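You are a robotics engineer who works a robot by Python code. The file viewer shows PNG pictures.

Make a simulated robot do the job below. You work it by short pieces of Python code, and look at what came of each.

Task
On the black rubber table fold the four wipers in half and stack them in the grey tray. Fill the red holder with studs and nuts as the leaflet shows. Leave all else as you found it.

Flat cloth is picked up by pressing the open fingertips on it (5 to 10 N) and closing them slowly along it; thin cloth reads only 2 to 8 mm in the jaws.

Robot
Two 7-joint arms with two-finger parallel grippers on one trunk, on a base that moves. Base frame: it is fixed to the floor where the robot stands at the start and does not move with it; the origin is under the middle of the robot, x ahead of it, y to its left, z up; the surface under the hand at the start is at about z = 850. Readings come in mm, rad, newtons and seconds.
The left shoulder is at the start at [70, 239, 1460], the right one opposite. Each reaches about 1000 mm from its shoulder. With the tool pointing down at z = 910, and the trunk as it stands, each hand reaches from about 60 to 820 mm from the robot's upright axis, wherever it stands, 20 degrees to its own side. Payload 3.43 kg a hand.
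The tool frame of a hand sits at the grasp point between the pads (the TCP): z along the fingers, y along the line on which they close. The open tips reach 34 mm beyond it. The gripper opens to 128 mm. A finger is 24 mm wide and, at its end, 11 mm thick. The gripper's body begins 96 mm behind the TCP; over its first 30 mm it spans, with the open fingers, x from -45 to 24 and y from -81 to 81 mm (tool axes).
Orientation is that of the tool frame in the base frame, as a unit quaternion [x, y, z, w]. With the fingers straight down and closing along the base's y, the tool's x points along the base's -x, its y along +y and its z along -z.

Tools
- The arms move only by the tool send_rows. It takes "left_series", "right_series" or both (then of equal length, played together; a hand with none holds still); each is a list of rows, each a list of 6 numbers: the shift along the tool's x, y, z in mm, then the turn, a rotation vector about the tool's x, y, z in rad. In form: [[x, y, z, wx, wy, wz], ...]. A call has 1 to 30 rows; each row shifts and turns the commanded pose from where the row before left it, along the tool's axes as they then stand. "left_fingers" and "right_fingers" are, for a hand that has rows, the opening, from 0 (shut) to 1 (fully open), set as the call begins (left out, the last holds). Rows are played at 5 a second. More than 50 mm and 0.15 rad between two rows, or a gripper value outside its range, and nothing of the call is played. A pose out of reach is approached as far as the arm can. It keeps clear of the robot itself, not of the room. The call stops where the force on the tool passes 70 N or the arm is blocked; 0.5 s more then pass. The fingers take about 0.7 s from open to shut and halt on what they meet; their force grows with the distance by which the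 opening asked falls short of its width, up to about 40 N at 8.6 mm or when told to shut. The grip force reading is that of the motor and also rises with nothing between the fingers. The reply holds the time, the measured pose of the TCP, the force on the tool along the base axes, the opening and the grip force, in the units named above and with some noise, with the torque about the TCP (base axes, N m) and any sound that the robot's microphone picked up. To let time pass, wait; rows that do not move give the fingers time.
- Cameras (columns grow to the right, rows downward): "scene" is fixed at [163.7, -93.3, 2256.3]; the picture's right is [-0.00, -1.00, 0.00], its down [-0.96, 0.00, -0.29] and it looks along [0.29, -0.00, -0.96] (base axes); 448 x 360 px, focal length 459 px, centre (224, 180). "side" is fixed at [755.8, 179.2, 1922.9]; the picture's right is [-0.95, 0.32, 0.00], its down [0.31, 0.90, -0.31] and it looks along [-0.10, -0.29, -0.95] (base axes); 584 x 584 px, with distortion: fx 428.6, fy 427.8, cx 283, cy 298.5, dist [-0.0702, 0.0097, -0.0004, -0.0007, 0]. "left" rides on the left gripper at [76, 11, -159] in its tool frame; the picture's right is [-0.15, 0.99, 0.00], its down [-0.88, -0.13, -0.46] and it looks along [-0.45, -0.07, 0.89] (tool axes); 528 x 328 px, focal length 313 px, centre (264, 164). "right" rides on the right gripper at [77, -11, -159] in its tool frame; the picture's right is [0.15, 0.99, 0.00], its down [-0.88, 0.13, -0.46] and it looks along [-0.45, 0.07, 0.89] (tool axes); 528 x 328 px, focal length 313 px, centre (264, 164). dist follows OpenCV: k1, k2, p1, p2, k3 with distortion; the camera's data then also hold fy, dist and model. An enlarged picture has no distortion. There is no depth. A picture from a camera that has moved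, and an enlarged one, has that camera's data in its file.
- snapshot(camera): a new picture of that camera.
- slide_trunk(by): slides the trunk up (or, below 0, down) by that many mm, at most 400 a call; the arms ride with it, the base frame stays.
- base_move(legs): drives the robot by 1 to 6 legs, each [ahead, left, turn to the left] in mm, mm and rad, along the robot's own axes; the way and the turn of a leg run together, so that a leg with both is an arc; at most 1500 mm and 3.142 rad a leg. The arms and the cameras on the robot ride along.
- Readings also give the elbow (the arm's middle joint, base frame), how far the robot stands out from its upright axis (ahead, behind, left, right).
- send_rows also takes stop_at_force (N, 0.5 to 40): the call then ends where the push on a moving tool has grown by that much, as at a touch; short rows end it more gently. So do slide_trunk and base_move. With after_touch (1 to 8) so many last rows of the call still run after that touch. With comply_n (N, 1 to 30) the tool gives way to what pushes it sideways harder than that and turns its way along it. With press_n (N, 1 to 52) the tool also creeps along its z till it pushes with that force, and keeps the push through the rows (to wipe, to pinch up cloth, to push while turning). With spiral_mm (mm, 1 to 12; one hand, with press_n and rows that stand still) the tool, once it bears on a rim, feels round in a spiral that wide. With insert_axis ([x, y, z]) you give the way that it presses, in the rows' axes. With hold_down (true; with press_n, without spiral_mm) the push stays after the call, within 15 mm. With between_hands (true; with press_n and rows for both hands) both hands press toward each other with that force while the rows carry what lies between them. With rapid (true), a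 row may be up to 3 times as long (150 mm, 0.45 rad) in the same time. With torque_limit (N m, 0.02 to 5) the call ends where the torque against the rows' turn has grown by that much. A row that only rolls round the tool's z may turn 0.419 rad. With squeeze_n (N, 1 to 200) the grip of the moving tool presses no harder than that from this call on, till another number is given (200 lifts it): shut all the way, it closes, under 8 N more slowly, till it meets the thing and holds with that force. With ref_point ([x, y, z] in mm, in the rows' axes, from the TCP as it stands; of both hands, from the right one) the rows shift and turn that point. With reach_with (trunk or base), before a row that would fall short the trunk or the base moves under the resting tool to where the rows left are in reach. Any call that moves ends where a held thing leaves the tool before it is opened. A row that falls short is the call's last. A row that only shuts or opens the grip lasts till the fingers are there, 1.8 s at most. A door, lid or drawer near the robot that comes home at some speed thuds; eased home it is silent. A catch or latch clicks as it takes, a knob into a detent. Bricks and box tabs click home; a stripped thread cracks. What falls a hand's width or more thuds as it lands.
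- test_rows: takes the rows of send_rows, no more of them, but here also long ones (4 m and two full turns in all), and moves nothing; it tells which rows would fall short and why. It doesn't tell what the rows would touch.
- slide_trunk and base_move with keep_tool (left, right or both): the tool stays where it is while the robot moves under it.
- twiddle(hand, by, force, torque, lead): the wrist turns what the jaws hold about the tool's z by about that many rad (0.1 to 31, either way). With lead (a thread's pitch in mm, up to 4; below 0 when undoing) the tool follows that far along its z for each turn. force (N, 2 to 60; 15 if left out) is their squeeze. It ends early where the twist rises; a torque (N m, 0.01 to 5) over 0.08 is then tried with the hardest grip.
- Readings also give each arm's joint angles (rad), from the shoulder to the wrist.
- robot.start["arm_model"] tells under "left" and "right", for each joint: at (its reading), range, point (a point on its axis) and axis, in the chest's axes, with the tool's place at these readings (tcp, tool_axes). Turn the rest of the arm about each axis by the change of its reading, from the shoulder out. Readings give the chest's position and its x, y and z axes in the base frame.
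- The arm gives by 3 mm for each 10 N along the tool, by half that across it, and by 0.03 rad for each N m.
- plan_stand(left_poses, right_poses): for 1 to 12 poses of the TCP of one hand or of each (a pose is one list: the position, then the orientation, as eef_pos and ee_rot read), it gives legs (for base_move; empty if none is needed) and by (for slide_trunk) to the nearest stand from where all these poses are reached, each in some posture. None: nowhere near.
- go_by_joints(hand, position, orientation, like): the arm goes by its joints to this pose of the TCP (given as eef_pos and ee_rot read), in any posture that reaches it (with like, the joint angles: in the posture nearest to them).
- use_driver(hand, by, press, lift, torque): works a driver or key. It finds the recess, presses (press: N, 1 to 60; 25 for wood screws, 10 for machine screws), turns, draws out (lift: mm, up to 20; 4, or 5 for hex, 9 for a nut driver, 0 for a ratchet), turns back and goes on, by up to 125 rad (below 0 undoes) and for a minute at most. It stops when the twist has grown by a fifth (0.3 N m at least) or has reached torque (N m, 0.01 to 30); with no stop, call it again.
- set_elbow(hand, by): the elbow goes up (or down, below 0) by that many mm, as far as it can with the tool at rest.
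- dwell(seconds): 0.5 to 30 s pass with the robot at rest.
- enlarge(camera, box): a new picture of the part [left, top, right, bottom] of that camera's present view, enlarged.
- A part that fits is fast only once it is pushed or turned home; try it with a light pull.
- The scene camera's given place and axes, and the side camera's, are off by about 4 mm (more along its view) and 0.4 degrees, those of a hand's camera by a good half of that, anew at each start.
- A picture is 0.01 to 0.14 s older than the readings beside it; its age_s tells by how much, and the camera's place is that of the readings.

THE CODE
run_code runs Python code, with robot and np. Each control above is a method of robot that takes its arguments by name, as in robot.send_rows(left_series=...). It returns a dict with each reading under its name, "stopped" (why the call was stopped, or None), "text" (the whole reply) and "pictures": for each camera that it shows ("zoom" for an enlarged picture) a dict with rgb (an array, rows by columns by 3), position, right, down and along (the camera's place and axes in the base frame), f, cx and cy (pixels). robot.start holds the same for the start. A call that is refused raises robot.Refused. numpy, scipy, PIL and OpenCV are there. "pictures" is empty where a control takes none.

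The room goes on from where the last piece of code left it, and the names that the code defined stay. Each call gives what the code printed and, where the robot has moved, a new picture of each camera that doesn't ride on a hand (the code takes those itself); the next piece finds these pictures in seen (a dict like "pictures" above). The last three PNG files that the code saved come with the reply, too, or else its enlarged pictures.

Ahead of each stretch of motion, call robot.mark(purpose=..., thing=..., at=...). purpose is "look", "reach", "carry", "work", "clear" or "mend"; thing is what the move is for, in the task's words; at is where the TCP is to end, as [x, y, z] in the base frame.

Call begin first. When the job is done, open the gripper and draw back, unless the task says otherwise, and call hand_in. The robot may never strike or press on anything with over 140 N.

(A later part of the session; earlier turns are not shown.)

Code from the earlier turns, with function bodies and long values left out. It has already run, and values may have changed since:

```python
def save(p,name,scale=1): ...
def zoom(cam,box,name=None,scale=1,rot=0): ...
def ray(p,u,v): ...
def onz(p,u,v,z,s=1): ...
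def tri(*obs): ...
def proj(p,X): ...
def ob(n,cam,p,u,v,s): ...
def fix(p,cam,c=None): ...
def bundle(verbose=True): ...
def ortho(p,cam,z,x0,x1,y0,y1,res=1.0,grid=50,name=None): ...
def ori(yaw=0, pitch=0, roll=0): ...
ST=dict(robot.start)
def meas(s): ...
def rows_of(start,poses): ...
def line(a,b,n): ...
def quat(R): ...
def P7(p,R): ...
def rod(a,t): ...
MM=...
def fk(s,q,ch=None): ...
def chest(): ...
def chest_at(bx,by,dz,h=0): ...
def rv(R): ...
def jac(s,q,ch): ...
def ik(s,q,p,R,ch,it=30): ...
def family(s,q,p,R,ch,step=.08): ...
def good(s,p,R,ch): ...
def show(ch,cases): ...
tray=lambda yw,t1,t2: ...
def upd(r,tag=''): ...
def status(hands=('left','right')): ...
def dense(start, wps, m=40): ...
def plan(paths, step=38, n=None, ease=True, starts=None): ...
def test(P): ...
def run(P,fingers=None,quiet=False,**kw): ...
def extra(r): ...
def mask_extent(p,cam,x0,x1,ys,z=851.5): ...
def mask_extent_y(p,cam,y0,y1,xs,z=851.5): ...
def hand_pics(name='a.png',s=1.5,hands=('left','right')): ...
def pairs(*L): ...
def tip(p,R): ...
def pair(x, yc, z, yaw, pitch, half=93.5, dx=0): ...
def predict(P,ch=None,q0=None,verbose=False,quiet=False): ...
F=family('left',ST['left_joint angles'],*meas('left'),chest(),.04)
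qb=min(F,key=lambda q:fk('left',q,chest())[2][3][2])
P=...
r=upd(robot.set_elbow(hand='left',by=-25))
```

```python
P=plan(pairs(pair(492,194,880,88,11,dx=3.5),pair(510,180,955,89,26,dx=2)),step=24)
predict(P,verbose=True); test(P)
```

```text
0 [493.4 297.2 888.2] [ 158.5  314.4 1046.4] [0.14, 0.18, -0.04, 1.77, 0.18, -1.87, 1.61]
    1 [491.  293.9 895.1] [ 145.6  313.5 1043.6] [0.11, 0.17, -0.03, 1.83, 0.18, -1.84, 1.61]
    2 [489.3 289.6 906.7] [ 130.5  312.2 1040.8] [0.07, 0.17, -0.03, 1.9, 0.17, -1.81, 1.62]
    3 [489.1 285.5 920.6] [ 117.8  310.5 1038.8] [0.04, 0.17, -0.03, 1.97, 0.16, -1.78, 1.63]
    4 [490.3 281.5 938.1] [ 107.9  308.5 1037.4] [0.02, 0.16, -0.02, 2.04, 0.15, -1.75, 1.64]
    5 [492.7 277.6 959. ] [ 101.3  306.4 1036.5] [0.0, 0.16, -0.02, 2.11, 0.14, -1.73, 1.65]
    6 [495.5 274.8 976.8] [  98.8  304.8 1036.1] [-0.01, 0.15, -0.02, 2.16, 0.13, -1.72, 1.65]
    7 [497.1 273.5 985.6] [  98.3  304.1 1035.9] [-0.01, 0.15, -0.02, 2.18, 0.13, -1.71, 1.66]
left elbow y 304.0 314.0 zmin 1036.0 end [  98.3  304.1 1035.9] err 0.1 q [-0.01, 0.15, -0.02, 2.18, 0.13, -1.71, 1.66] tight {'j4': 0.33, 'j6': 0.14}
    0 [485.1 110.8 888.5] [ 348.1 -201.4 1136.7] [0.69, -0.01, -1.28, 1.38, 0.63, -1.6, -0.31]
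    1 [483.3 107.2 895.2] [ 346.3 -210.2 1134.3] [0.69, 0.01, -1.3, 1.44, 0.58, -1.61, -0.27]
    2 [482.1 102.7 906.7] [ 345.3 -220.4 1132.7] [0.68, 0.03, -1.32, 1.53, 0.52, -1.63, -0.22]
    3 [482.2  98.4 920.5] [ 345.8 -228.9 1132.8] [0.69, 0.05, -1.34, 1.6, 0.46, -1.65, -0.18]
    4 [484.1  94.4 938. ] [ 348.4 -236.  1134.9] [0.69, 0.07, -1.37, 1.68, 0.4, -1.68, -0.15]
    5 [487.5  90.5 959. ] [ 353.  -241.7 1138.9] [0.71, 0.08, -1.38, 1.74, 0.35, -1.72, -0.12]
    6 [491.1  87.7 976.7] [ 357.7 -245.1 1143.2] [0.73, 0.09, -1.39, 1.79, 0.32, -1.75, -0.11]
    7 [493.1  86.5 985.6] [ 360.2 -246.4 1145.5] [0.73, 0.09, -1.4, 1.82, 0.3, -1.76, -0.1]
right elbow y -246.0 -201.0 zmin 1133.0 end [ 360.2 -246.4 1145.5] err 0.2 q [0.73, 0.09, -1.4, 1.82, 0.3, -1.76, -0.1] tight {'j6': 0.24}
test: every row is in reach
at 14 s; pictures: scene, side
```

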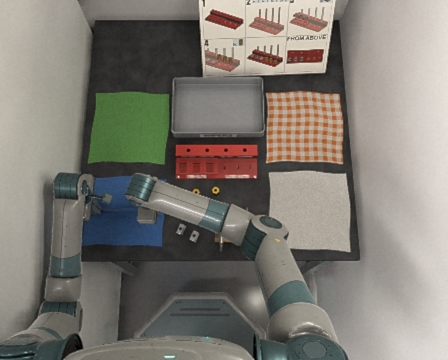

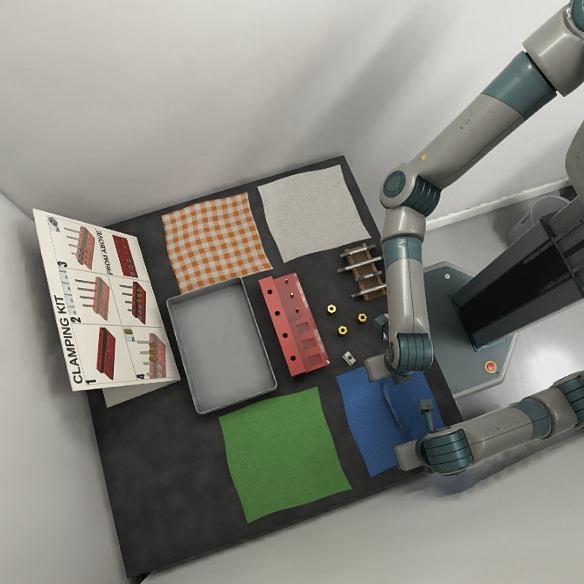

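```python
P=plan(pairs(pair(491,196,861,88,2,dx=3.5),pair(493,188,893,88,13,dx=3.5),pair(512,175,965,89,27,dx=2)),step=24)
predict(P)
robot.mark(purpose='carry',thing='blue wiper',at=list(map(float,P['left'][-1][0])))
r=run(P); extra(r)
H=hand_pics()
zoom('side',[280,300,480,480],'b.png',1.5)
```

```text
left elbow y 302.0 312.0 zmin 1036.0 end [ 100.9  301.7 1035.8] err 0.1 q [-0.0, 0.15, -0.03, 2.2, 0.12, -1.72, 1.66] tight {'j4': 0.31, 'j6': 0.12}
right elbow y -251.0 -205.0 zmin 1134.0 end [ 362.9 -250.9 1148.3] err 0.1 q [0.74, 0.1, -1.4, 1.85, 0.29, -1.78, -0.1] tight {'j6': 0.23}
left p [498.9 269.  994.7] F [ 0.6  0.1 -0.1] w 2.2 gf 40.2 elb [98.0, 301.0, 1035.0] q [-0.01, 0.15, -0.03, 2.22, 0.12, -1.72, 1.66]
right p [495.2  82.  994.7] F [ 0.1 -1.  -1. ] w 2.2 gf 39.8 elb [363.0, -251.0, 1146.0] q [0.74, 0.1, -1.4, 1.86, 0.29, -1.79, -0.1]
t 16.5 base [2.1, 2.9, -0.003] chest [4.1, 1.2, 1459.3] out [530.0, 300.0, 360.0, 320.0] stopped None
["left joints allow a turn about the tool's z of: [6.283, -0.873]", "right joints allow a turn about the tool's z of: [1.92, -4.014]", 'the left forearm leant on something, up to 8 N', 'stops so far: 1']
at 17 s; pictures: scene, side, a.png, b.png
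```

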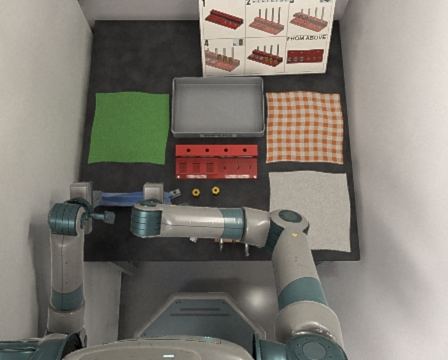

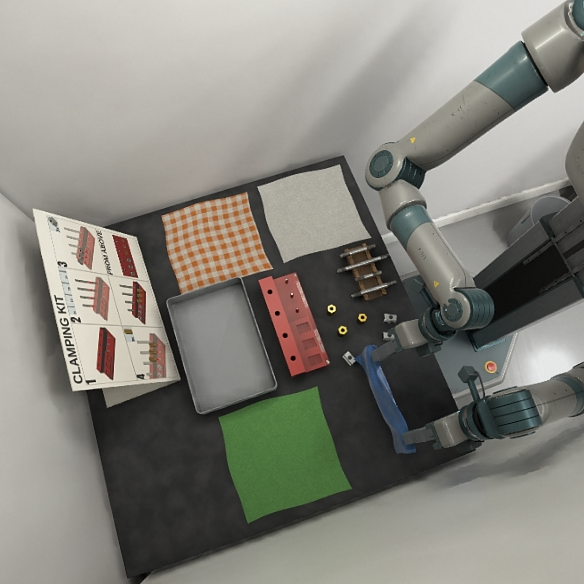

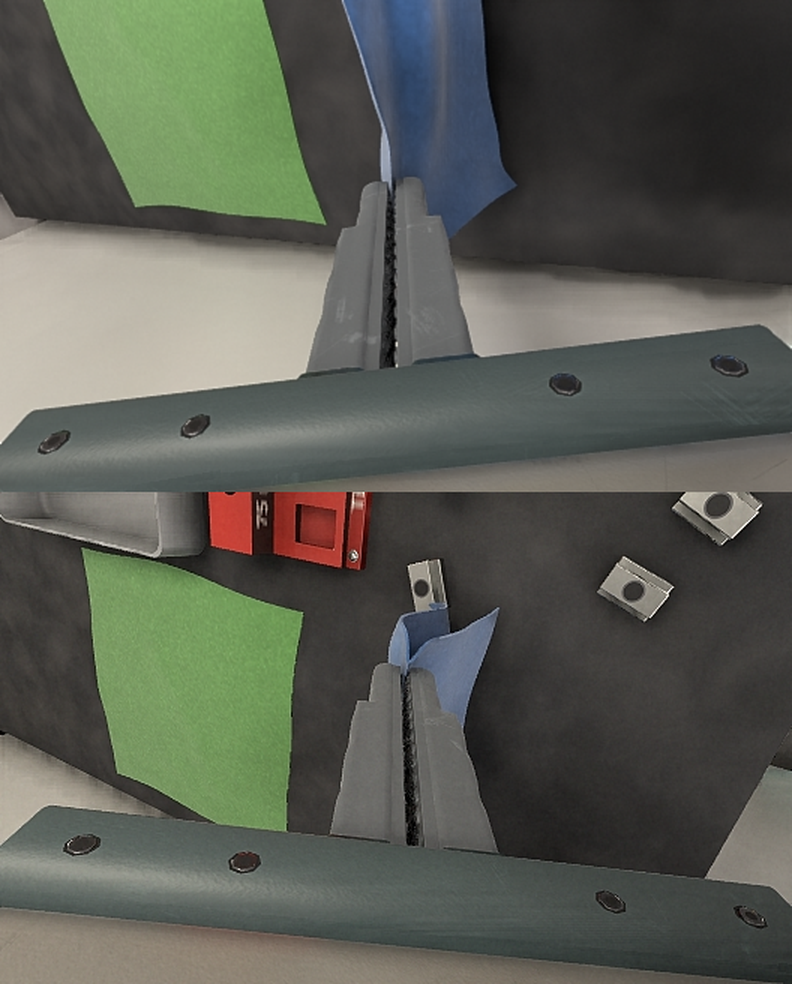

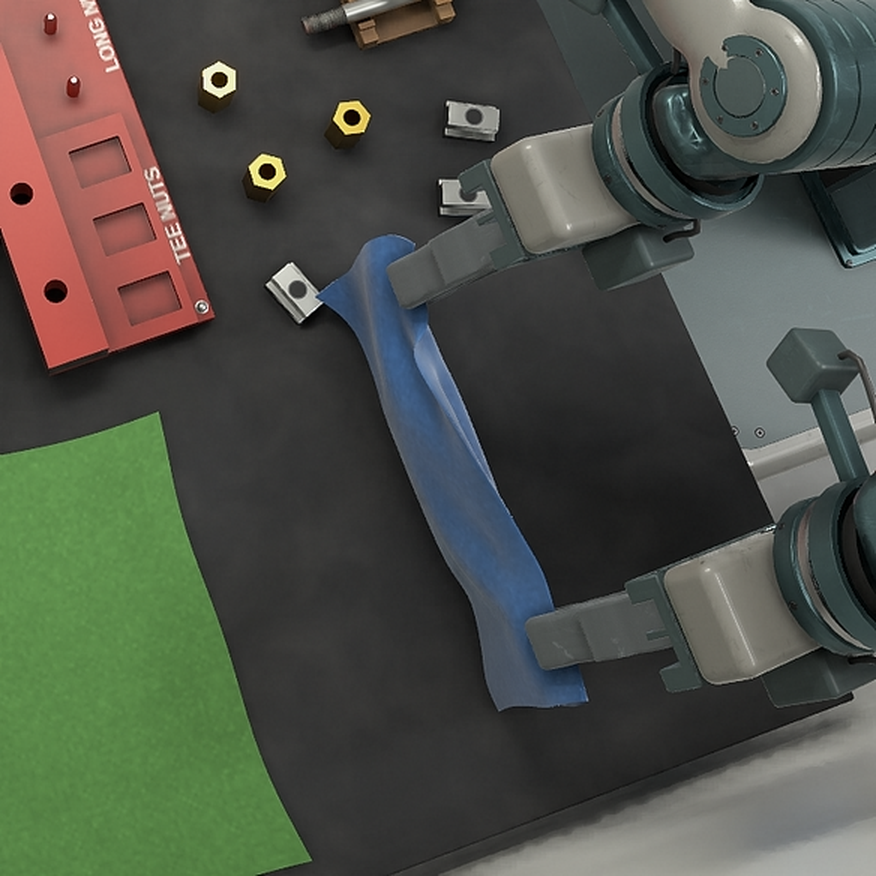

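```python
def swing(s,q,ch,target_fn):
    p,R=fk(s,q,ch)[:2]; F=family(s,q,p,R,ch,.04); return min(F,key=lambda qq:target_fn(fk(s,qq,ch)[2][3],qq))
def sim(seq,q,ch):
    for it in seq:
        if it[0]=='base': ch=chest_at(*it[1]); print('base',it[1],{s:fk(s,q[s],ch)[0] for s in q})
        elif it[0]=='elbow':
            s,z=it[1]; q0=q[s]; q=dict(q); q[s]=swing(s,q0,ch,lambda e,qq:abs(e[2]-z)+20*np.linalg.norm(qq-q0)); print('elbow',s,fk(s,q[s],ch)[2][3],np.round(q[s],2).tolist())
        elif it[0]=='elbowy':
            s,y=it[1]; q0=q[s]; q=dict(q); q[s]=swing(s,q0,ch,lambda e,qq:abs(e[1]-y)+20*np.linalg.norm(qq-q0)); print('elbow',s,fk(s,q[s],ch)[2][3],np.round(q[s],2).tolist())
        else:
            print(it[0]); st={s:fk(s,q[s],ch)[:2] for s in it[1]}; q=dict(q); q.update(predict(plan(it[1],starts=st),ch,q))
    return q,ch
def qnow(): return {s:np.array(ST[s+'_joint angles']) for s in('left','right')}
for bs in[(170,40,0),(150,30,0)]:
    print('-----',bs)
    sim([('carry',pairs(pair(530,170,1015,90,27,95),pair(740,0,1020,90,22,95))),('base',bs),
     ('lay',pairs(pair(915,-80,1010,90,22,95),pair(915,-80,968,90,22,95),pair(795,-80,864,90,22,95))),
     ('green',pairs(pair(775,-80,925,90,18,95),pair(777,130,925,90,3,95),pair(777,210,852,90,0,95))),
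     ('lift',pairs(pair(777,205,960,90,15,95),pair(800,180,1020,90,20,95),pair(915,-80,1010,90,22,95)))],qnow(),chest())
```

```text
----- (170, 40, 0)
carry
left elbow y 180.0 303.0 zmin 1036.0 end [ 341.7  180.4 1133.6] err 0.3 q [0.62, -0.12, -0.24, 1.45, -0.06, -1.71, 1.82] tight {'j2': 0.28, 'j4': 0.25, 'j6': 0.11}
right elbow y -353.0 -249.0 zmin 1152.0 end [ 421.3 -352.6 1244.1] err 0.3 q [0.99, 0.34, -1.13, 1.45, 0.69, -1.48, -0.63] tight {'j6': 0.15}
base (170, 40, 0) {'left': array([ 898.2,  131.2, 1053.9]), 'right': array([ 898.3,  -58.8, 1053.7])}
lay
left elbow y 148.0 204.0 zmin 1075.0 end [ 393.4  165.  1075.5] err 0.3 q [0.31, -0.23, -0.42, 1.4, -0.25, -1.44, 2.02] tight {'j2': 0.12, 'j6': 0.3}
right elbow y -423.0 -332.0 zmin 1177.0 end [ 473.2 -423.4 1177.3] err 0.2 q [0.65, 0.61, -1.16, 1.64, 0.52, -1.22, -0.58] tight {}
green
left elbow y 154.0 315.0 zmin 1076.0 end [ 441.1  314.8 1083. ] err 0.2 q [0.41, 0.09, -0.06, 1.37, 0.11, -1.78, 1.61] tight {'j2': 0.14, 'j6': 0.06}
right elbow y -440.0 -140.0 zmin 1183.0 end [ 565.5 -140.4 1188.6] err 0.3 q [0.85, -0.07, -1.21, 0.96, 0.77, -1.44, -0.62] tight {'j2': 0.33}
lift
left elbow y 145.0 319.0 zmin 1067.0 end [ 517.8  145.1 1161.8] err 0.2 q [0.67, -0.29, -0.31, 1.24, -0.18, -1.61, 1.95] tight {'j2': 0.11, 'j6': 0.07}
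right elbow y -398.0 -152.0 zmin 1186.0 end [ 559.5 -397.7 1253.3] err 0.3 q [0.95, 0.54, -1.1, 1.49, 0.77, -1.37, -0.75] tight {'j6': 0.32}
----- (150, 30, 0)
carry
left elbow y 180.0 303.0 zmin 1036.0 end [ 341.7  180.4 1133.6] err 0.3 q [0.62, -0.12, -0.24, 1.45, -0.06, -1.71, 1.82] tight {'j2': 0.28, 'j4': 0.25, 'j6': 0.11}
right elbow y -353.0 -249.0 zmin 1152.0 end [ 421.3 -352.6 1244.1] err 0.3 q [0.99, 0.34, -1.13, 1.45, 0.69, -1.48, -0.63] tight {'j6': 0.15}
base (150, 30, 0) {'left': array([ 878.2,  121.2, 1053.9]), 'right': array([ 878.3,  -68.8, 1053.7])}
lay
left elbow y 143.0 195.0 zmin 1081.0 end [ 389.5  158.4 1081.4] err 0.3 q [0.35, -0.23, -0.39, 1.35, -0.23, -1.42, 2.0] tight {'j2': 0.13, 'j6': 0.31}
right elbow y -418.0 -339.0 zmin 1177.0 end [ 467.  -417.8 1177.3] err 0.3 q [0.68, 0.57, -1.16, 1.58, 0.54, -1.22, -0.6] tight {}
green
left elbow y 148.0 309.0 zmin 1082.0 end [ 439.9  309.3 1094.2] err 0.3 q [0.46, 0.1, -0.05, 1.28, 0.12, -1.75, 1.59] tight {'j2': 0.15, 'j6': 0.09}
right elbow y -435.0 -124.0 zmin 1183.0 end [ 551.6 -123.7 1203.7] err 0.3 q [0.88, -0.13, -1.2, 0.81, 0.78, -1.4, -0.69] tight {'j2': 0.27}
lift
left elbow y 141.0 314.0 zmin 1075.0 end [ 512.2  140.6 1173.6] err 0.2 q [0.72, -0.28, -0.29, 1.16, -0.16, -1.57, 1.94] tight {'j2': 0.12, 'j6': 0.1}
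right elbow y -390.0 -138.0 zmin 1197.0 end [ 552.2 -389.5 1257. ] err 0.3 q [0.98, 0.5, -1.1, 1.4, 0.77, -1.36, -0.78] tight {'j2': 0.3}
at 17 s; pictures: none, as the robot has not moved
```

```python
def track(s,q,poses,ch):
    rg=MM[s][5]; E=[];Q=[]
    for p,R in poses:
        for _ in range(40):
            p0,R0_,pts,J=jac(s,q,ch); e=np.r_[(p-p0)/300,rv(R@R0_.T)]
            if np.linalg.norm(e)<2e-3: break
            d=J.T@np.linalg.solve(J@J.T+1e-3*np.eye(6),e); d*=min(1,.08/np.abs(d).max()); q=q+d
        else: return None
        E.append(pts[3]);Q.append(q)
    E=np.array(E);Q=np.array(Q)
    return E,Q,np.minimum(Q-rg[:,0],rg[:,1]-Q).min(0)
def window(s,wps,ch,ylo=-420,yhi=295):
    poses=plan({s:wps[1:]},starts={s:wps[0]},step=70,ease=False)[s]
    F=family(s,MM[s][2]*np.array([1,0,0,1,0,1,0]),*wps[0],ch,.1); out=[]
    for q in F:
        if abs(q[2])>1.7: continue
        t=track(s,q,poses,ch)
        if t is None: continue
        E,Q,m=t; sc=min((m.min()-.05)*300,E[:,1].min()-ylo,yhi-E[:,1].max(),E[:,2].min()-975)
        out.append((sc,q,E,m))
    return out
gw=pairs(pair(777,210,852,90,0,95),pair(777,207,960,90,18,95),pair(800,180,1020,90,24,95),pair(915,-80,1010,90,22,95),pair(915,-80,968,90,22,95),pair(795,-80,864,90,22,95))
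for bs in[(150,0,0),(170,10,0),(170,-20,0),(200,-20,0),(200,-50,0),(150,20,0),(130,10,-40)]:
    print(bs)
    for s in('left','right'):
        W=window(s,gw[s],chest_at(*bs))
        if W:
            b=max(W,key=lambda w:w[0]); print('  ',s,round(b[0]),'q',np.round(b[1],2).tolist(),'elb y',b[2][:,1].min().round(),b[2][:,1].max().round(),'margins',np.round(b[3][[1,3,5]],2).tolist())
```

```text
(150, 0, 0)
   left 13 q [0.47, 0.07, 0.09, 1.27, 0.02, -1.75, 1.46] elb y 102.0 267.0 margins [0.09, 0.64, 0.15]
   right 39 q [0.79, -0.3, -0.79, 0.68, 0.37, -1.45, -0.85] elb y -370.0 -123.0 margins [0.18, 0.95, 0.25]
(170, 10, 0)
   left 10 q [0.42, 0.08, 0.04, 1.36, 0.06, -1.78, 1.52] elb y 116.0 285.0 margins [0.11, 0.57, 0.13]
   right 46 q [0.71, -0.24, -0.81, 0.85, 0.36, -1.53, -0.82] elb y -372.0 -129.0 margins [0.22, 0.88, 0.2]
(170, -20, 0)
   left 22 q [0.42, 0.12, 0.06, 1.34, 0.09, -1.77, 1.48] elb y 103.0 273.0 margins [0.15, 0.58, 0.14]
   right 32 q [0.75, -0.31, -0.81, 0.73, 0.35, -1.47, -0.81] elb y -384.0 -133.0 margins [0.16, 0.89, 0.22]
(200, -20, 0)
   left 15 q [0.35, 0.12, 0.08, 1.46, 0.08, -1.82, 1.47] elb y 99.0 270.0 margins [0.14, 0.49, 0.1]
   right 32 q [0.65, -0.29, -0.78, 0.91, 0.27, -1.57, -0.79] elb y -379.0 -134.0 margins [0.16, 0.8, 0.16]
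(200, -50, 0)
   left 20 q [0.35, 0.19, 0.06, 1.44, 0.16, -1.8, 1.49] elb y 100.0 275.0 margins [0.21, 0.51, 0.12]
   right 17 q [0.71, -0.35, -0.84, 0.78, 0.32, -1.5, -0.75] elb y -403.0 -146.0 margins [0.11, 0.82, 0.19]
(150, 20, 0)
   left 5 q [0.47, 0.04, 0.07, 1.28, 0.0, -1.75, 1.49] elb y 112.0 276.0 margins [0.07, 0.64, 0.15]
   right 51 q [0.76, -0.25, -0.79, 0.77, 0.38, -1.49, -0.86] elb y -361.0 -121.0 margins [0.22, 0.94, 0.24]
(130, 10, -40)
   left 8 q [0.53, 0.09, 0.03, 1.29, 0.06, -1.82, 1.52] elb y 118.0 287.0 margins [0.11, 0.66, 0.08]
   right 43 q [0.83, -0.27, -0.77, 0.74, 0.4, -1.54, -0.86] elb y -364.0 -120.0 margins [0.19, 0.92, 0.19]
at 17 s; pictures: none, as the robot has not moved
```

```python
_=sim([('carry',pairs(pair(535,172,1012,90,29,95),pair(738,-55,1020,90,22,95))),('elbow',('right',1150)),('base',(175,-22,0)),
     ('lay',pairs(pair(915,-80,968,90,22,95),pair(795,-80,864,90,22,95))),
     ('green',pairs(pair(775,-80,925,90,20,95),pair(777,130,915,90,10,95),pair(777,210,865,90,0,95))),
     ('lift',pairs(pair(777,205,960,90,18,95),pair(800,180,1020,90,24,95),pair(915,-80,1010,90,22,95)))],qnow(),chest())
```

```text
carry
left elbow y 146.0 303.0 zmin 1036.0 end [ 342.4  146.3 1142.6] err 0.2 q [0.64, -0.2, -0.28, 1.39, -0.12, -1.69, 1.88] tight {'j2': 0.2, 'j4': 0.26, 'j6': 0.15}
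right elbow y -397.0 -249.0 zmin 1152.0 end [ 406.6 -396.7 1248.7] err 0.3 q [0.97, 0.45, -1.11, 1.51, 0.73, -1.45, -0.67] tight {'j6': 0.17}
elbow right [ 359.3 -301.4 1150.5] [0.69, 0.19, -0.51, 1.51, 0.31, -1.68, -1.08]
base (175, -22, 0) {'left': array([ 901.3,   14.2, 1053.8]), 'right': array([ 901.3, -175.8, 1053.6])}
lay
left elbow y 122.0 138.0 zmin 1061.0 end [ 383.6  138.3 1061.3] err 0.2 q [0.26, -0.15, -0.36, 1.52, -0.19, -1.47, 1.93] tight {'j2': 0.2, 'j6': 0.35}
right elbow y -351.0 -323.0 zmin 1073.0 end [ 407.9 -350.8 1073.2] err 0.3 q [0.33, 0.25, -0.58, 1.63, 0.18, -1.46, -0.99] tight {}
green
left elbow y 131.0 294.0 zmin 1061.0 end [ 442.5  294.5 1087.5] err 0.2 q [0.41, 0.19, -0.02, 1.39, 0.18, -1.81, 1.56] tight {'j2': 0.23, 'j6': 0.16}
right elbow y -357.0 -99.0 zmin 1074.0 end [ 518.1  -99.1 1173.7] err 0.2 q [0.7, -0.35, -0.66, 0.8, 0.19, -1.55, -0.86] tight {'j2': 0.05, 'j6': 0.25}
lift
left elbow y 122.0 300.0 zmin 1067.0 end [ 516.1  122.1 1141.5] err 0.2 q [0.63, -0.2, -0.28, 1.37, -0.12, -1.66, 1.88] tight {'j2': 0.2, 'j6': 0.13}
right elbow y -324.0 -107.0 zmin 1127.0 end [ 531.8 -323.6 1147.7] err 0.3 q [0.67, 0.18, -0.51, 1.48, 0.3, -1.66, -1.09] tight {'j2': 0.08, 'j6': 0.2}
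at 17 s; pictures: none, as the robot has not moved
```

```python
P=plan(pairs(pair(535,172,1012,90,30,95),pair(738,-55,1020,90,22,95)),step=32)
predict(P); t=test(P)
assert 'every row' in t
robot.mark(purpose='carry',thing='blue wiper',at=[900,15,1052])
r=run(P); extra(r)
if not r['stopped']:
    r=upd(robot.set_elbow(hand='right',by=float(1176-ST['right_elbow'][2]))); status(); extra(r)
H=hand_pics()
```

```text
left elbow y 146.0 302.0 zmin 1036.0 end [ 342.3  145.8 1142.6] err 0.3 q [0.64, -0.2, -0.28, 1.39, -0.12, -1.69, 1.88] tight {'j2': 0.2, 'j4': 0.26, 'j6': 0.15}
right elbow y -397.0 -250.0 zmin 1152.0 end [ 406.8 -397.  1249.3] err 0.2 q [0.98, 0.45, -1.12, 1.51, 0.73, -1.44, -0.66] tight {'j6': 0.17}
test: every row is in reach
left p [ 725.7   39.1 1051. ] F [ 0.7 -0.2  0.2] w 2.2 gf 39.5 elb [340.0, 146.0, 1138.0] q [0.62, -0.2, -0.28, 1.43, -0.12, -1.71, 1.88]
right p [ 725.1 -151.1 1052. ] F [-0.1 -0.2 -0.9] w 2.2 gf 39.8 elb [406.0, -401.0, 1246.0] q [0.97, 0.46, -1.11, 1.55, 0.71, -1.47, -0.65]
t 21.7 base [2.1, 2.9, -0.003] chest [6.6, -1.5, 1459.1] out [750.0, 300.0, 310.0, 490.0] stopped None
["left joints allow a turn about the tool's z of: [5.934, -0.349]", "right joints allow a turn about the tool's z of: [4.363, -2.618]", 'stops so far: 1']
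left p [ 725.8   40.4 1051.4] F [ 0.2 -0.6  0.2] w 2.2 gf 40.4 elb [340.0, 146.0, 1138.0] q [0.62, -0.2, -0.28, 1.43, -0.12, -1.71, 1.87]
right p [ 724.7 -149.7 1052.3] F [ 0.1  0.2 -0.5] w 2.5 gf 40.2 elb [375.0, -348.0, 1177.0] q [0.76, 0.31, -0.73, 1.55, 0.46, -1.63, -0.9]
t 23.1 base [2.1, 2.9, -0.003] chest [6.3, -1.0, 1459.0] out [750.0, 300.0, 310.0, 430.0] stopped None
['stops so far: 1']
at 23 s; pictures: scene, side, a.png
```

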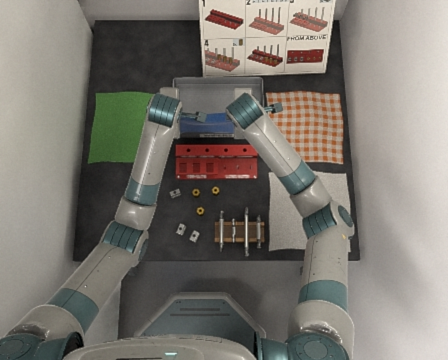

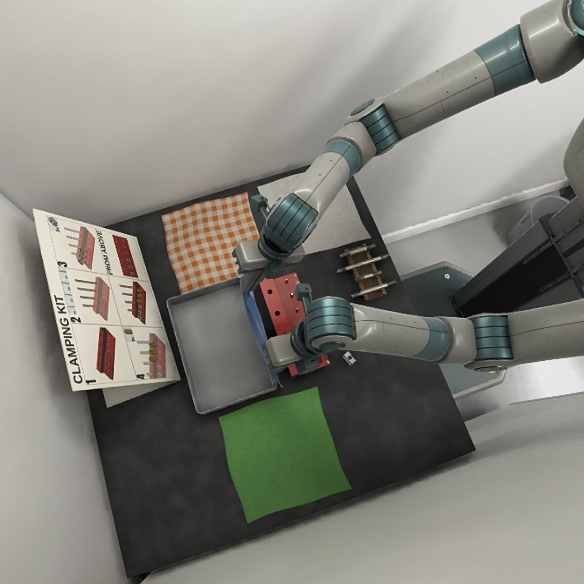

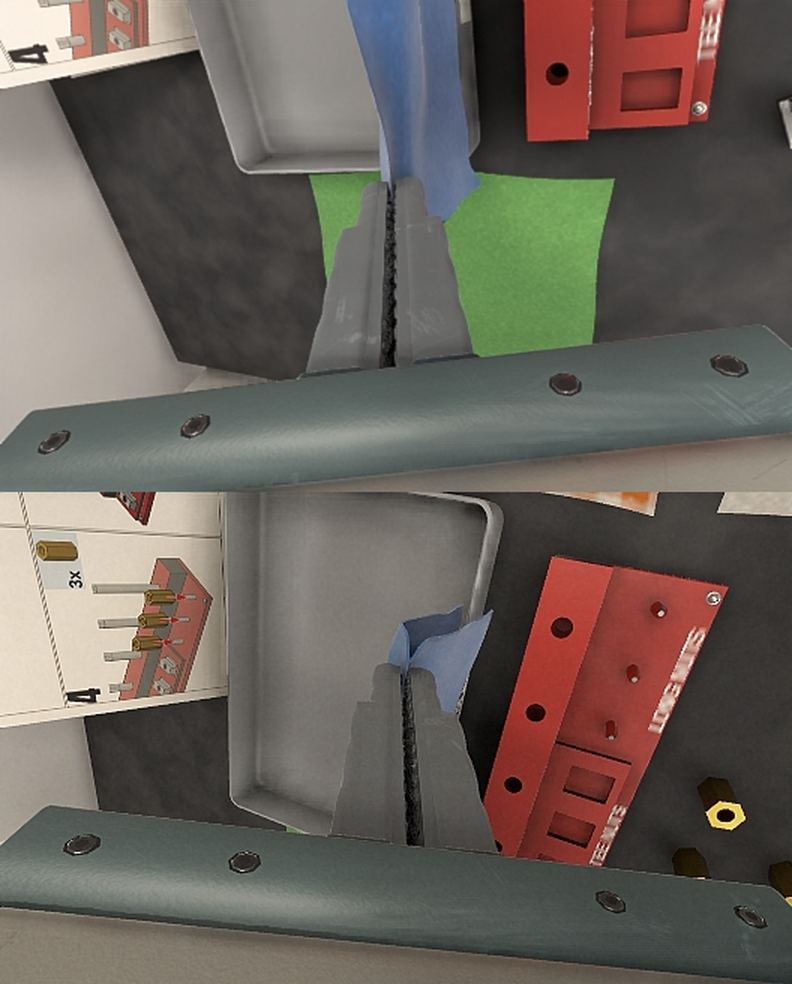

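```python
Hc=H
r=upd(robot.base_move(legs=[[168,-24,0]])); status(); extra(r)
H=hand_pics()
zd=zoom('side',[140,270,300,430],'b.png',1.5); zs=zoom('scene',[150,40,300,160],'c.png',2)
```

```text
left p [ 895.9   10.2 1051.3] F [ 0.9 -0.8 -0.1] w 2.2 gf 39.4 elb [511.0, 119.0, 1138.0] q [0.62, -0.2, -0.28, 1.43, -0.12, -1.71, 1.87]
right p [ 893.5 -180.  1051.9] F [-0.2 -0.3 -0.8] w 2.5 gf 40.1 elb [542.0, -376.0, 1177.0] q [0.76, 0.31, -0.73, 1.55, 0.46, -1.63, -0.9]
t 26.2 base [171.8, -22.4, -0.006] chest [176.1, -26.2, 1459.0] out [750.0, 300.0, 310.0, 430.0] stopped None
['stops so far: 1']
at 27 s; pictures: scene, side, a.png, b.png, c.png
```

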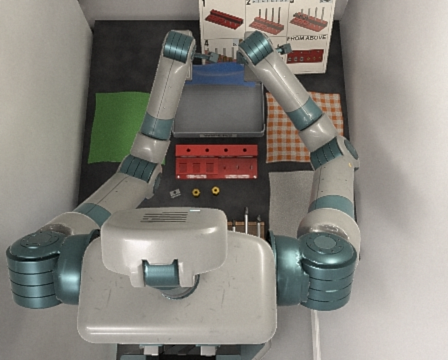

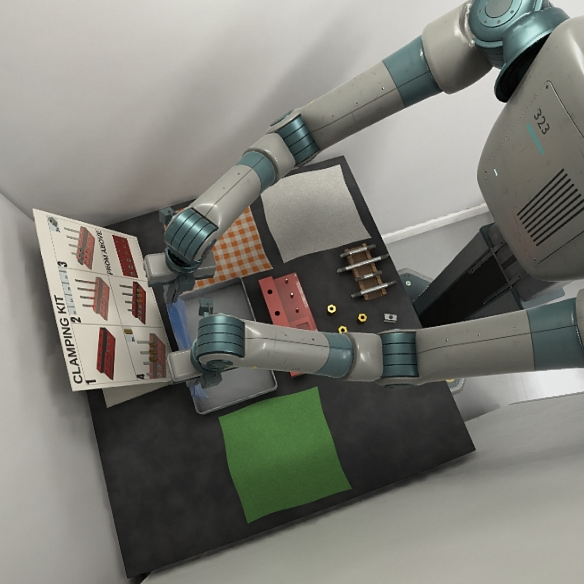

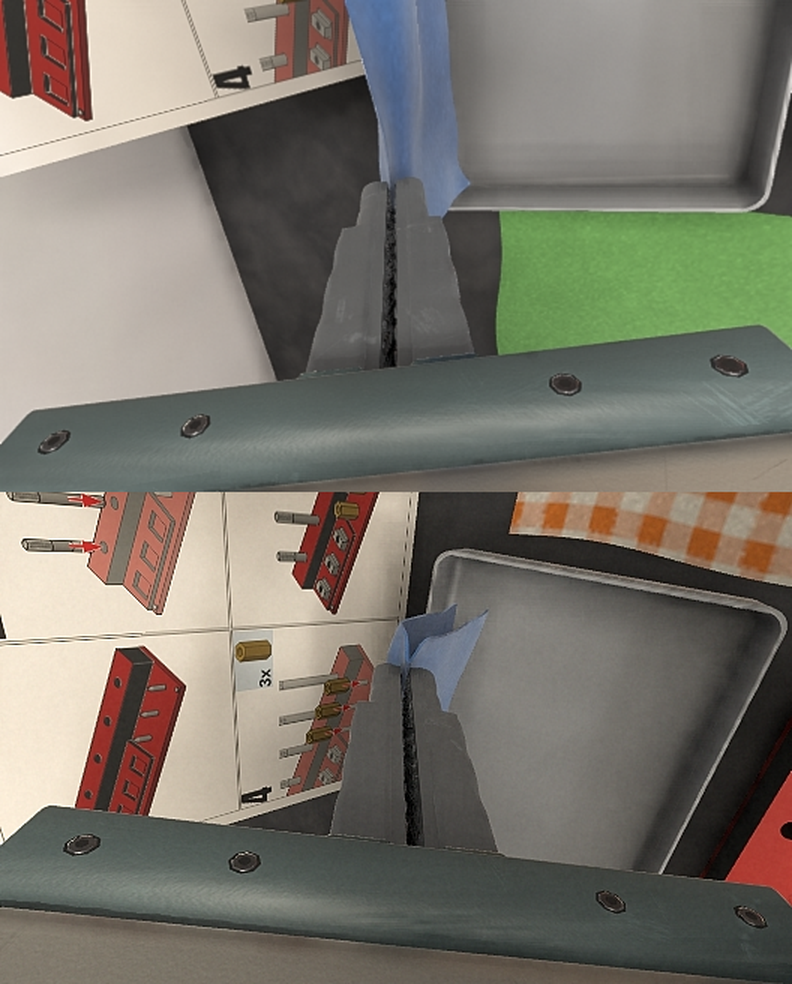

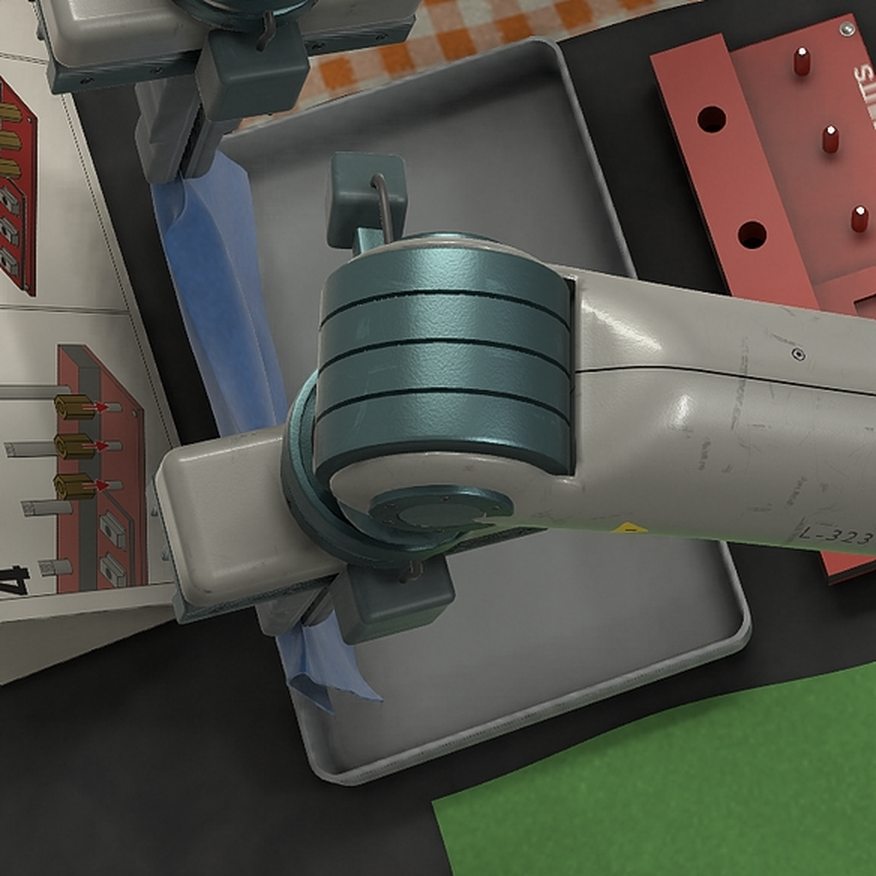

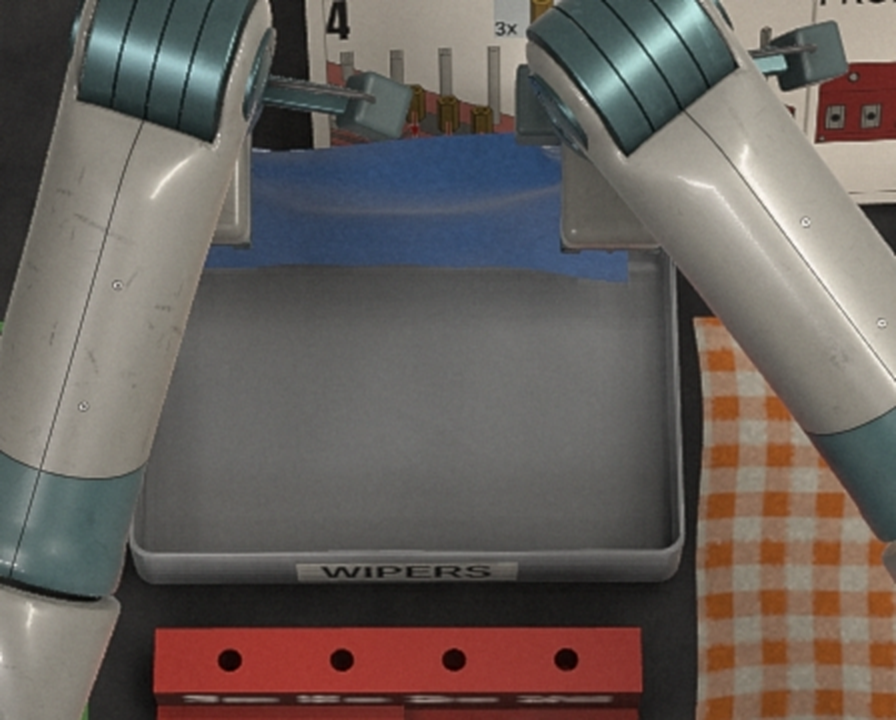

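```python
Lf,Rf=fix(H['left'],'left'),fix(H['right'],'right'); zdf,zsf=fix(zd,'side'),fix(zs,'scene')
print('L near',tri((Lf,469,183,1.5),(zdf,384,701,1.5)))
print('L far',tri((Lf,443,217,1.5),(zdf,333,714,1.5)))
print('R near',tri((Rf,488,117,1.5),(zsf,627,281,2)))
print('R far',onz(Rf,456,111,910,1.5))
print('tray rim from hand cams', onz(Rf,440,60,892,1.5),onz(Rf,783,118,892,1.5),onz(Lf,765,205,892,1.5),onz(Rf,600,82,892,1.5),onz(Lf,600,209,892,1.5),onz(Rf,720,260,892,1.5))
P=plan(pairs(pair(908,-80,972,90,22,95),pair(868,-80,934,90,22,95),pair(822,-80,888,90,22,95),pair(792,-80,866,90,22,95)),step=16)
predict(P); test(P); print(len(P['left']))
```

```text
L near (array([902.3,  43. , 905.9]), [4.5, 4.5])
L far (array([913.3,  48.1, 947.2]), [0.1, 0.1])
R near (array([ 895.2, -203.1,  905.9]), [0.6, 0.6])
R far [ 914.7 -203.7  910. ]
tray rim from hand cams [ 936.  -229.6  892. ] [ 744.  -232.9  892. ] [740.  63. 892.] [ 837.7 -234.   892. ] [826.   66.4 892. ] [ 739.6 -148.1  892. ]
left elbow y 119.0 138.0 zmin 1060.0 end [ 381.2  138.4 1059.9] err 0.3 q [0.26, -0.15, -0.35, 1.54, -0.18, -1.48, 1.93] tight {'j2': 0.2, 'j6': 0.33}
right elbow y -397.0 -366.0 zmin 1101.0 end [ 436.  -396.8 1101.2] err 0.3 q [0.45, 0.36, -0.8, 1.64, 0.3, -1.42, -0.8] tight {}
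test: every row is in reach
15
at 27 s; pictures: scene, side
```

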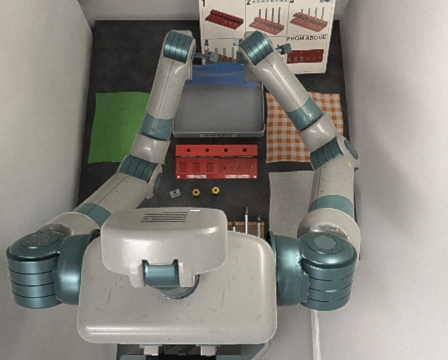

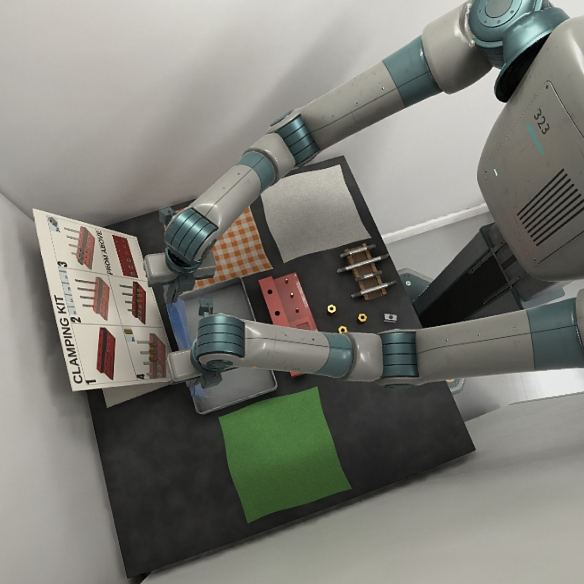

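```python
P=plan(pairs(pair(918,-87,978,90,22,95),pair(898,-87,958,90,22,95),pair(864,-87,930,90,22,95),pair(820,-87,888,90,22,95),pair(790,-87,866,90,22,95)),step=15)
predict(P); t=test(P); assert 'every row' in t
robot.mark(purpose='carry',thing='blue wiper',at=list(map(float,P['left'][-1][0])))
r=run(P); extra(r)
H=hand_pics()
zd=zoom('side',[140,270,300,430],'b.png',1.5); zs=zoom('scene',[150,40,300,160],'c.png',2)
```

```text
left elbow y 118.0 134.0 zmin 1060.0 end [ 380.4  134.4 1060.4] err 0.3 q [0.26, -0.16, -0.36, 1.53, -0.19, -1.48, 1.94] tight {'j2': 0.2, 'j6': 0.33}
right elbow y -402.0 -367.0 zmin 1102.0 end [ 432.8 -402.4 1101.5] err 0.3 q [0.44, 0.38, -0.8, 1.65, 0.31, -1.42, -0.8] tight {}
test: every row is in reach
left p [833.8   8.2 943.1] F [ 0.9 -1.1  0.1] w 2.2 gf 40.1 elb [434.0, 126.0, 1085.0] q [0.4, -0.18, -0.32, 1.47, -0.17, -1.54, 1.91]
right p [ 834.1 -181.9  943.2] F [-0.2  0.  -0.8] w 2.5 gf 40.6 elb [479.0, -391.0, 1126.0] q [0.57, 0.35, -0.78, 1.58, 0.38, -1.47, -0.85]
t 30.1 base [171.8, -22.4, -0.006] chest [176.3, -26.1, 1458.8] out [690.0, 300.0, 310.0, 450.0] stopped stopped in row 13 (left hand): the arm was blocked (arm near the robot's body); the commanded pose is now the measured one
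["left joints allow a turn about the tool's z of: [6.283, 0.0]", "right joints allow a turn about the tool's z of: [2.269, -3.316]", 'stops so far: 2', "stopped in row 13 (left hand): the arm was blocked (arm near the robot's body); the commanded pose is now the measured one"]
at 30 s; pictures: scene, side, a.png, b.png, c.png
```

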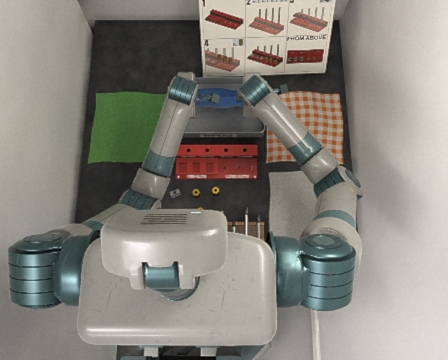

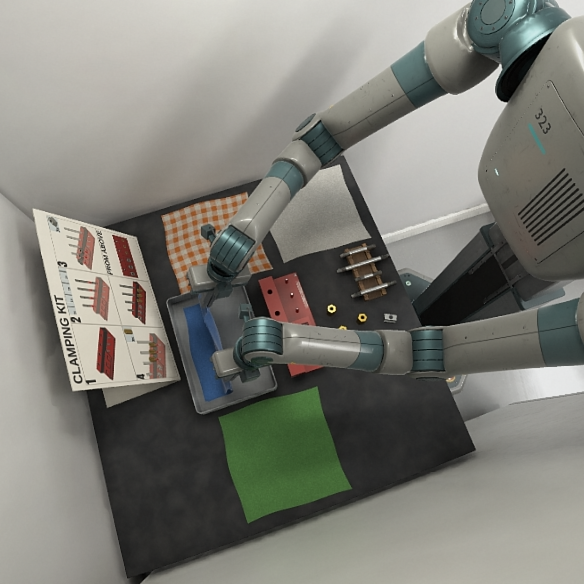

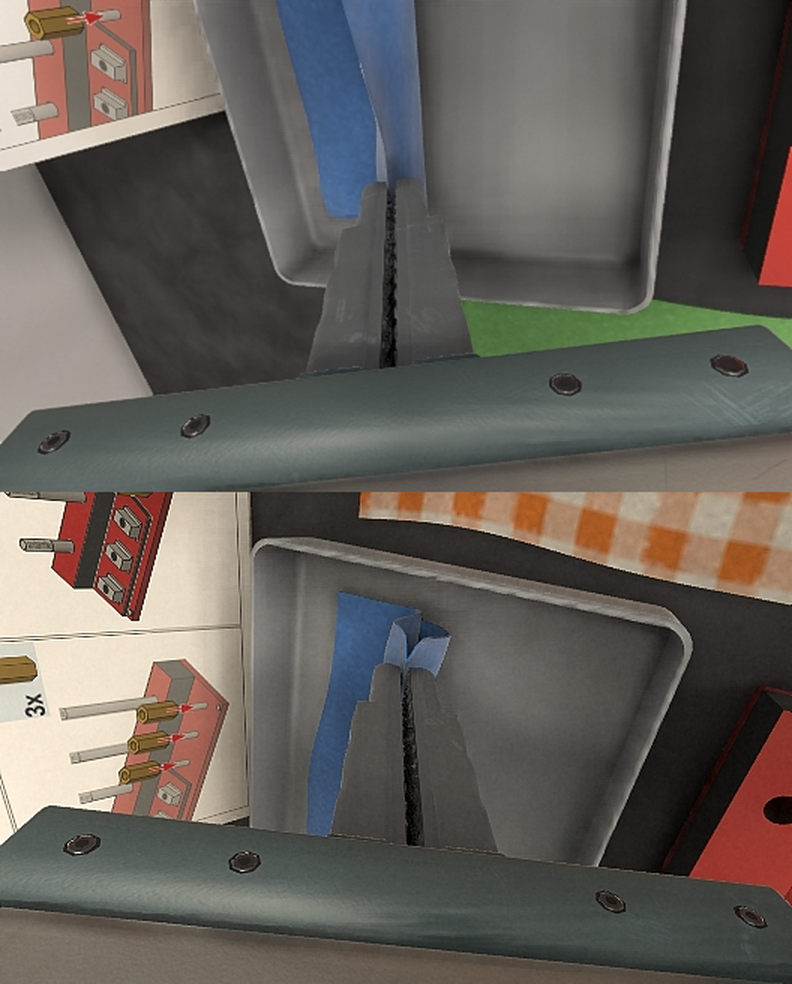

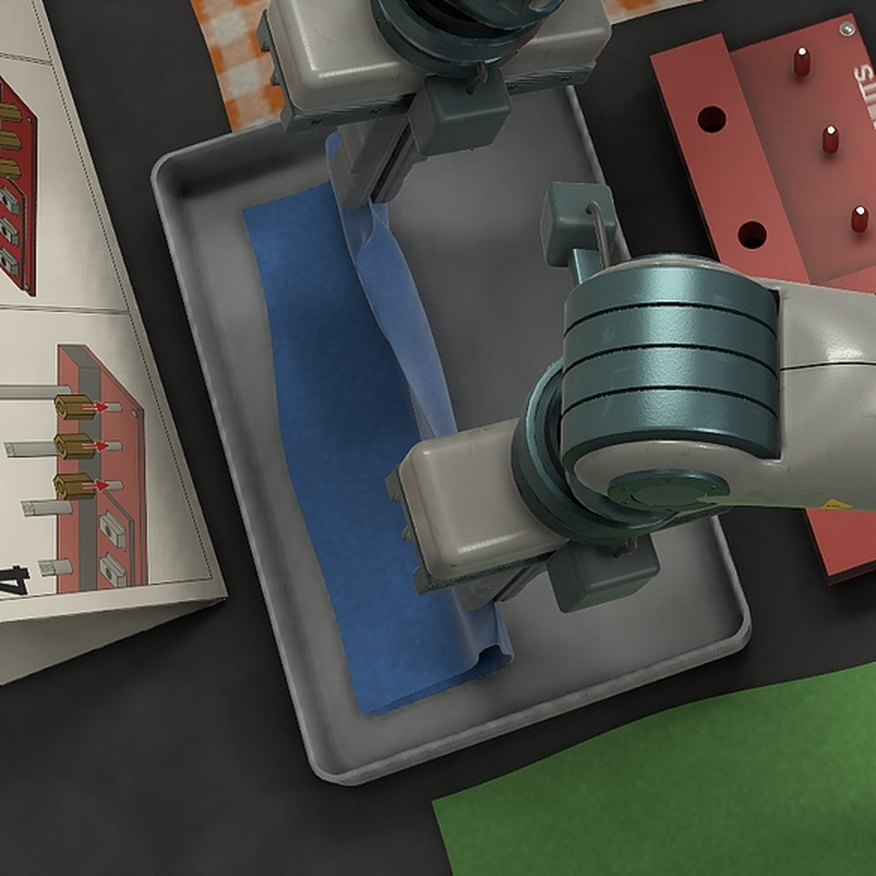

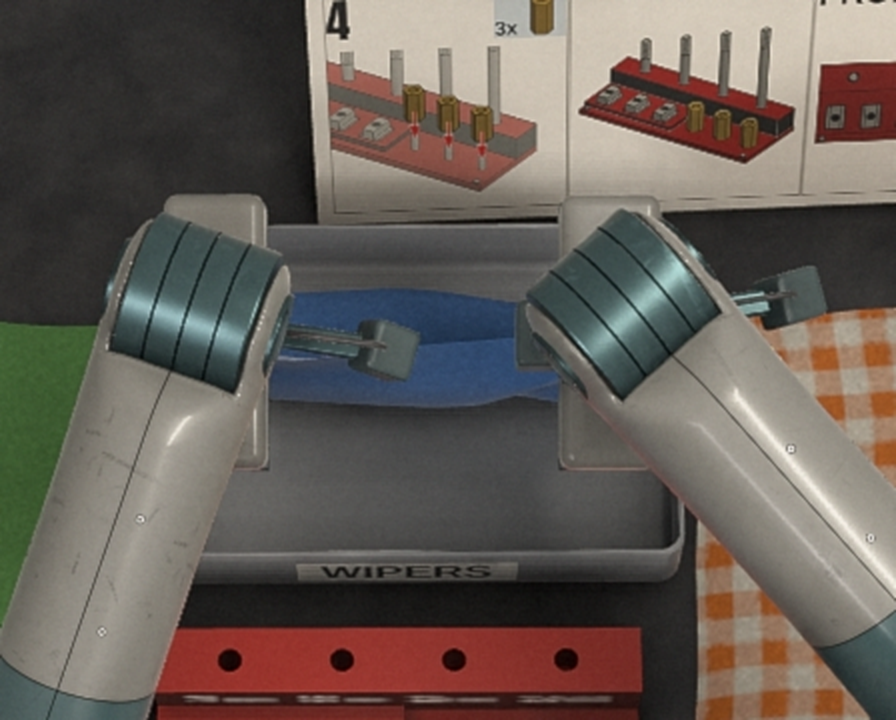

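```python
for pt in(12,6,2):
    P=plan(pairs(pair(820,-85,888,90,(22+pt)/2,95),pair(790,-84,864,90,pt,95)),step=15)
    predict({'left':P['left']},verbose=(pt==6)); predict({'right':P['right']}); test(P)
zoom('side',[380,250,584,420],'a.png',1.6)
```

```text
left elbow y 124.0 125.0 zmin 1078.0 end [ 419.3  124.2 1078.1] err 0.2 q [0.36, -0.19, -0.3, 1.42, -0.13, -1.62, 1.9] tight {'j2': 0.22}
right elbow y -389.0 -385.0 zmin 1115.0 end [ 466.  -385.  1114.9] err 0.2 q [0.53, 0.33, -0.79, 1.52, 0.46, -1.53, -0.87] tight {}
test: every row is in reach
    0 [831.5   8.4 940.7] [ 438.4  124.8 1087.5] [0.41, -0.18, -0.31, 1.44, -0.16, -1.54, 1.91]
    1 [826.4   8.9 935.4] [ 439.4  124.  1088.2] [0.42, -0.19, -0.31, 1.43, -0.15, -1.56, 1.91]
    2 [819.2   9.5 928.3] [ 440.5  123.1 1089. ] [0.42, -0.19, -0.3, 1.41, -0.14, -1.59, 1.9]
    3 [811.8  10.  921. ] [ 441.4  122.1 1089.7] [0.42, -0.19, -0.29, 1.39, -0.13, -1.62, 1.9]
    4 [804.   10.4 913.7] [ 442.4  121.  1090.5] [0.42, -0.19, -0.29, 1.37, -0.12, -1.64, 1.89]
    5 [795.8  10.7 906.2] [ 443.2  120.  1091.2] [0.43, -0.2, -0.28, 1.35, -0.11, -1.66, 1.89]
    6 [789.5  10.9 900.5] [ 443.7  119.3 1091.7] [0.43, -0.2, -0.27, 1.33, -0.1, -1.68, 1.89]
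    7 [786.4  11.  897.8] [ 444.   119.  1091.9] [0.43, -0.2, -0.27, 1.32, -0.1, -1.69, 1.89]
left elbow y 119.0 125.0 zmin 1087.0 end [ 444.   119.  1091.9] err 0.3 q [0.43, -0.2, -0.27, 1.32, -0.1, -1.69, 1.89] tight {'j2': 0.2, 'j6': 0.32}
right elbow y -388.0 -373.0 zmin 1124.0 end [ 485.  -373.2 1124.1] err 0.3 q [0.58, 0.3, -0.77, 1.43, 0.54, -1.59, -0.91] tight {}
test: every row is in reach
left elbow y 116.0 125.0 zmin 1088.0 end [ 460.7  115.9 1102.4] err 0.2 q [0.48, -0.21, -0.25, 1.25, -0.08, -1.73, 1.88] tight {'j2': 0.19, 'j6': 0.28}
right elbow y -388.0 -364.0 zmin 1127.0 end [ 497.7 -364.3 1131. ] err 0.2 q [0.61, 0.28, -0.77, 1.36, 0.58, -1.63, -0.94] tight {}
test: every row is in reach
at 30 s; pictures: scene, side, a.png
```

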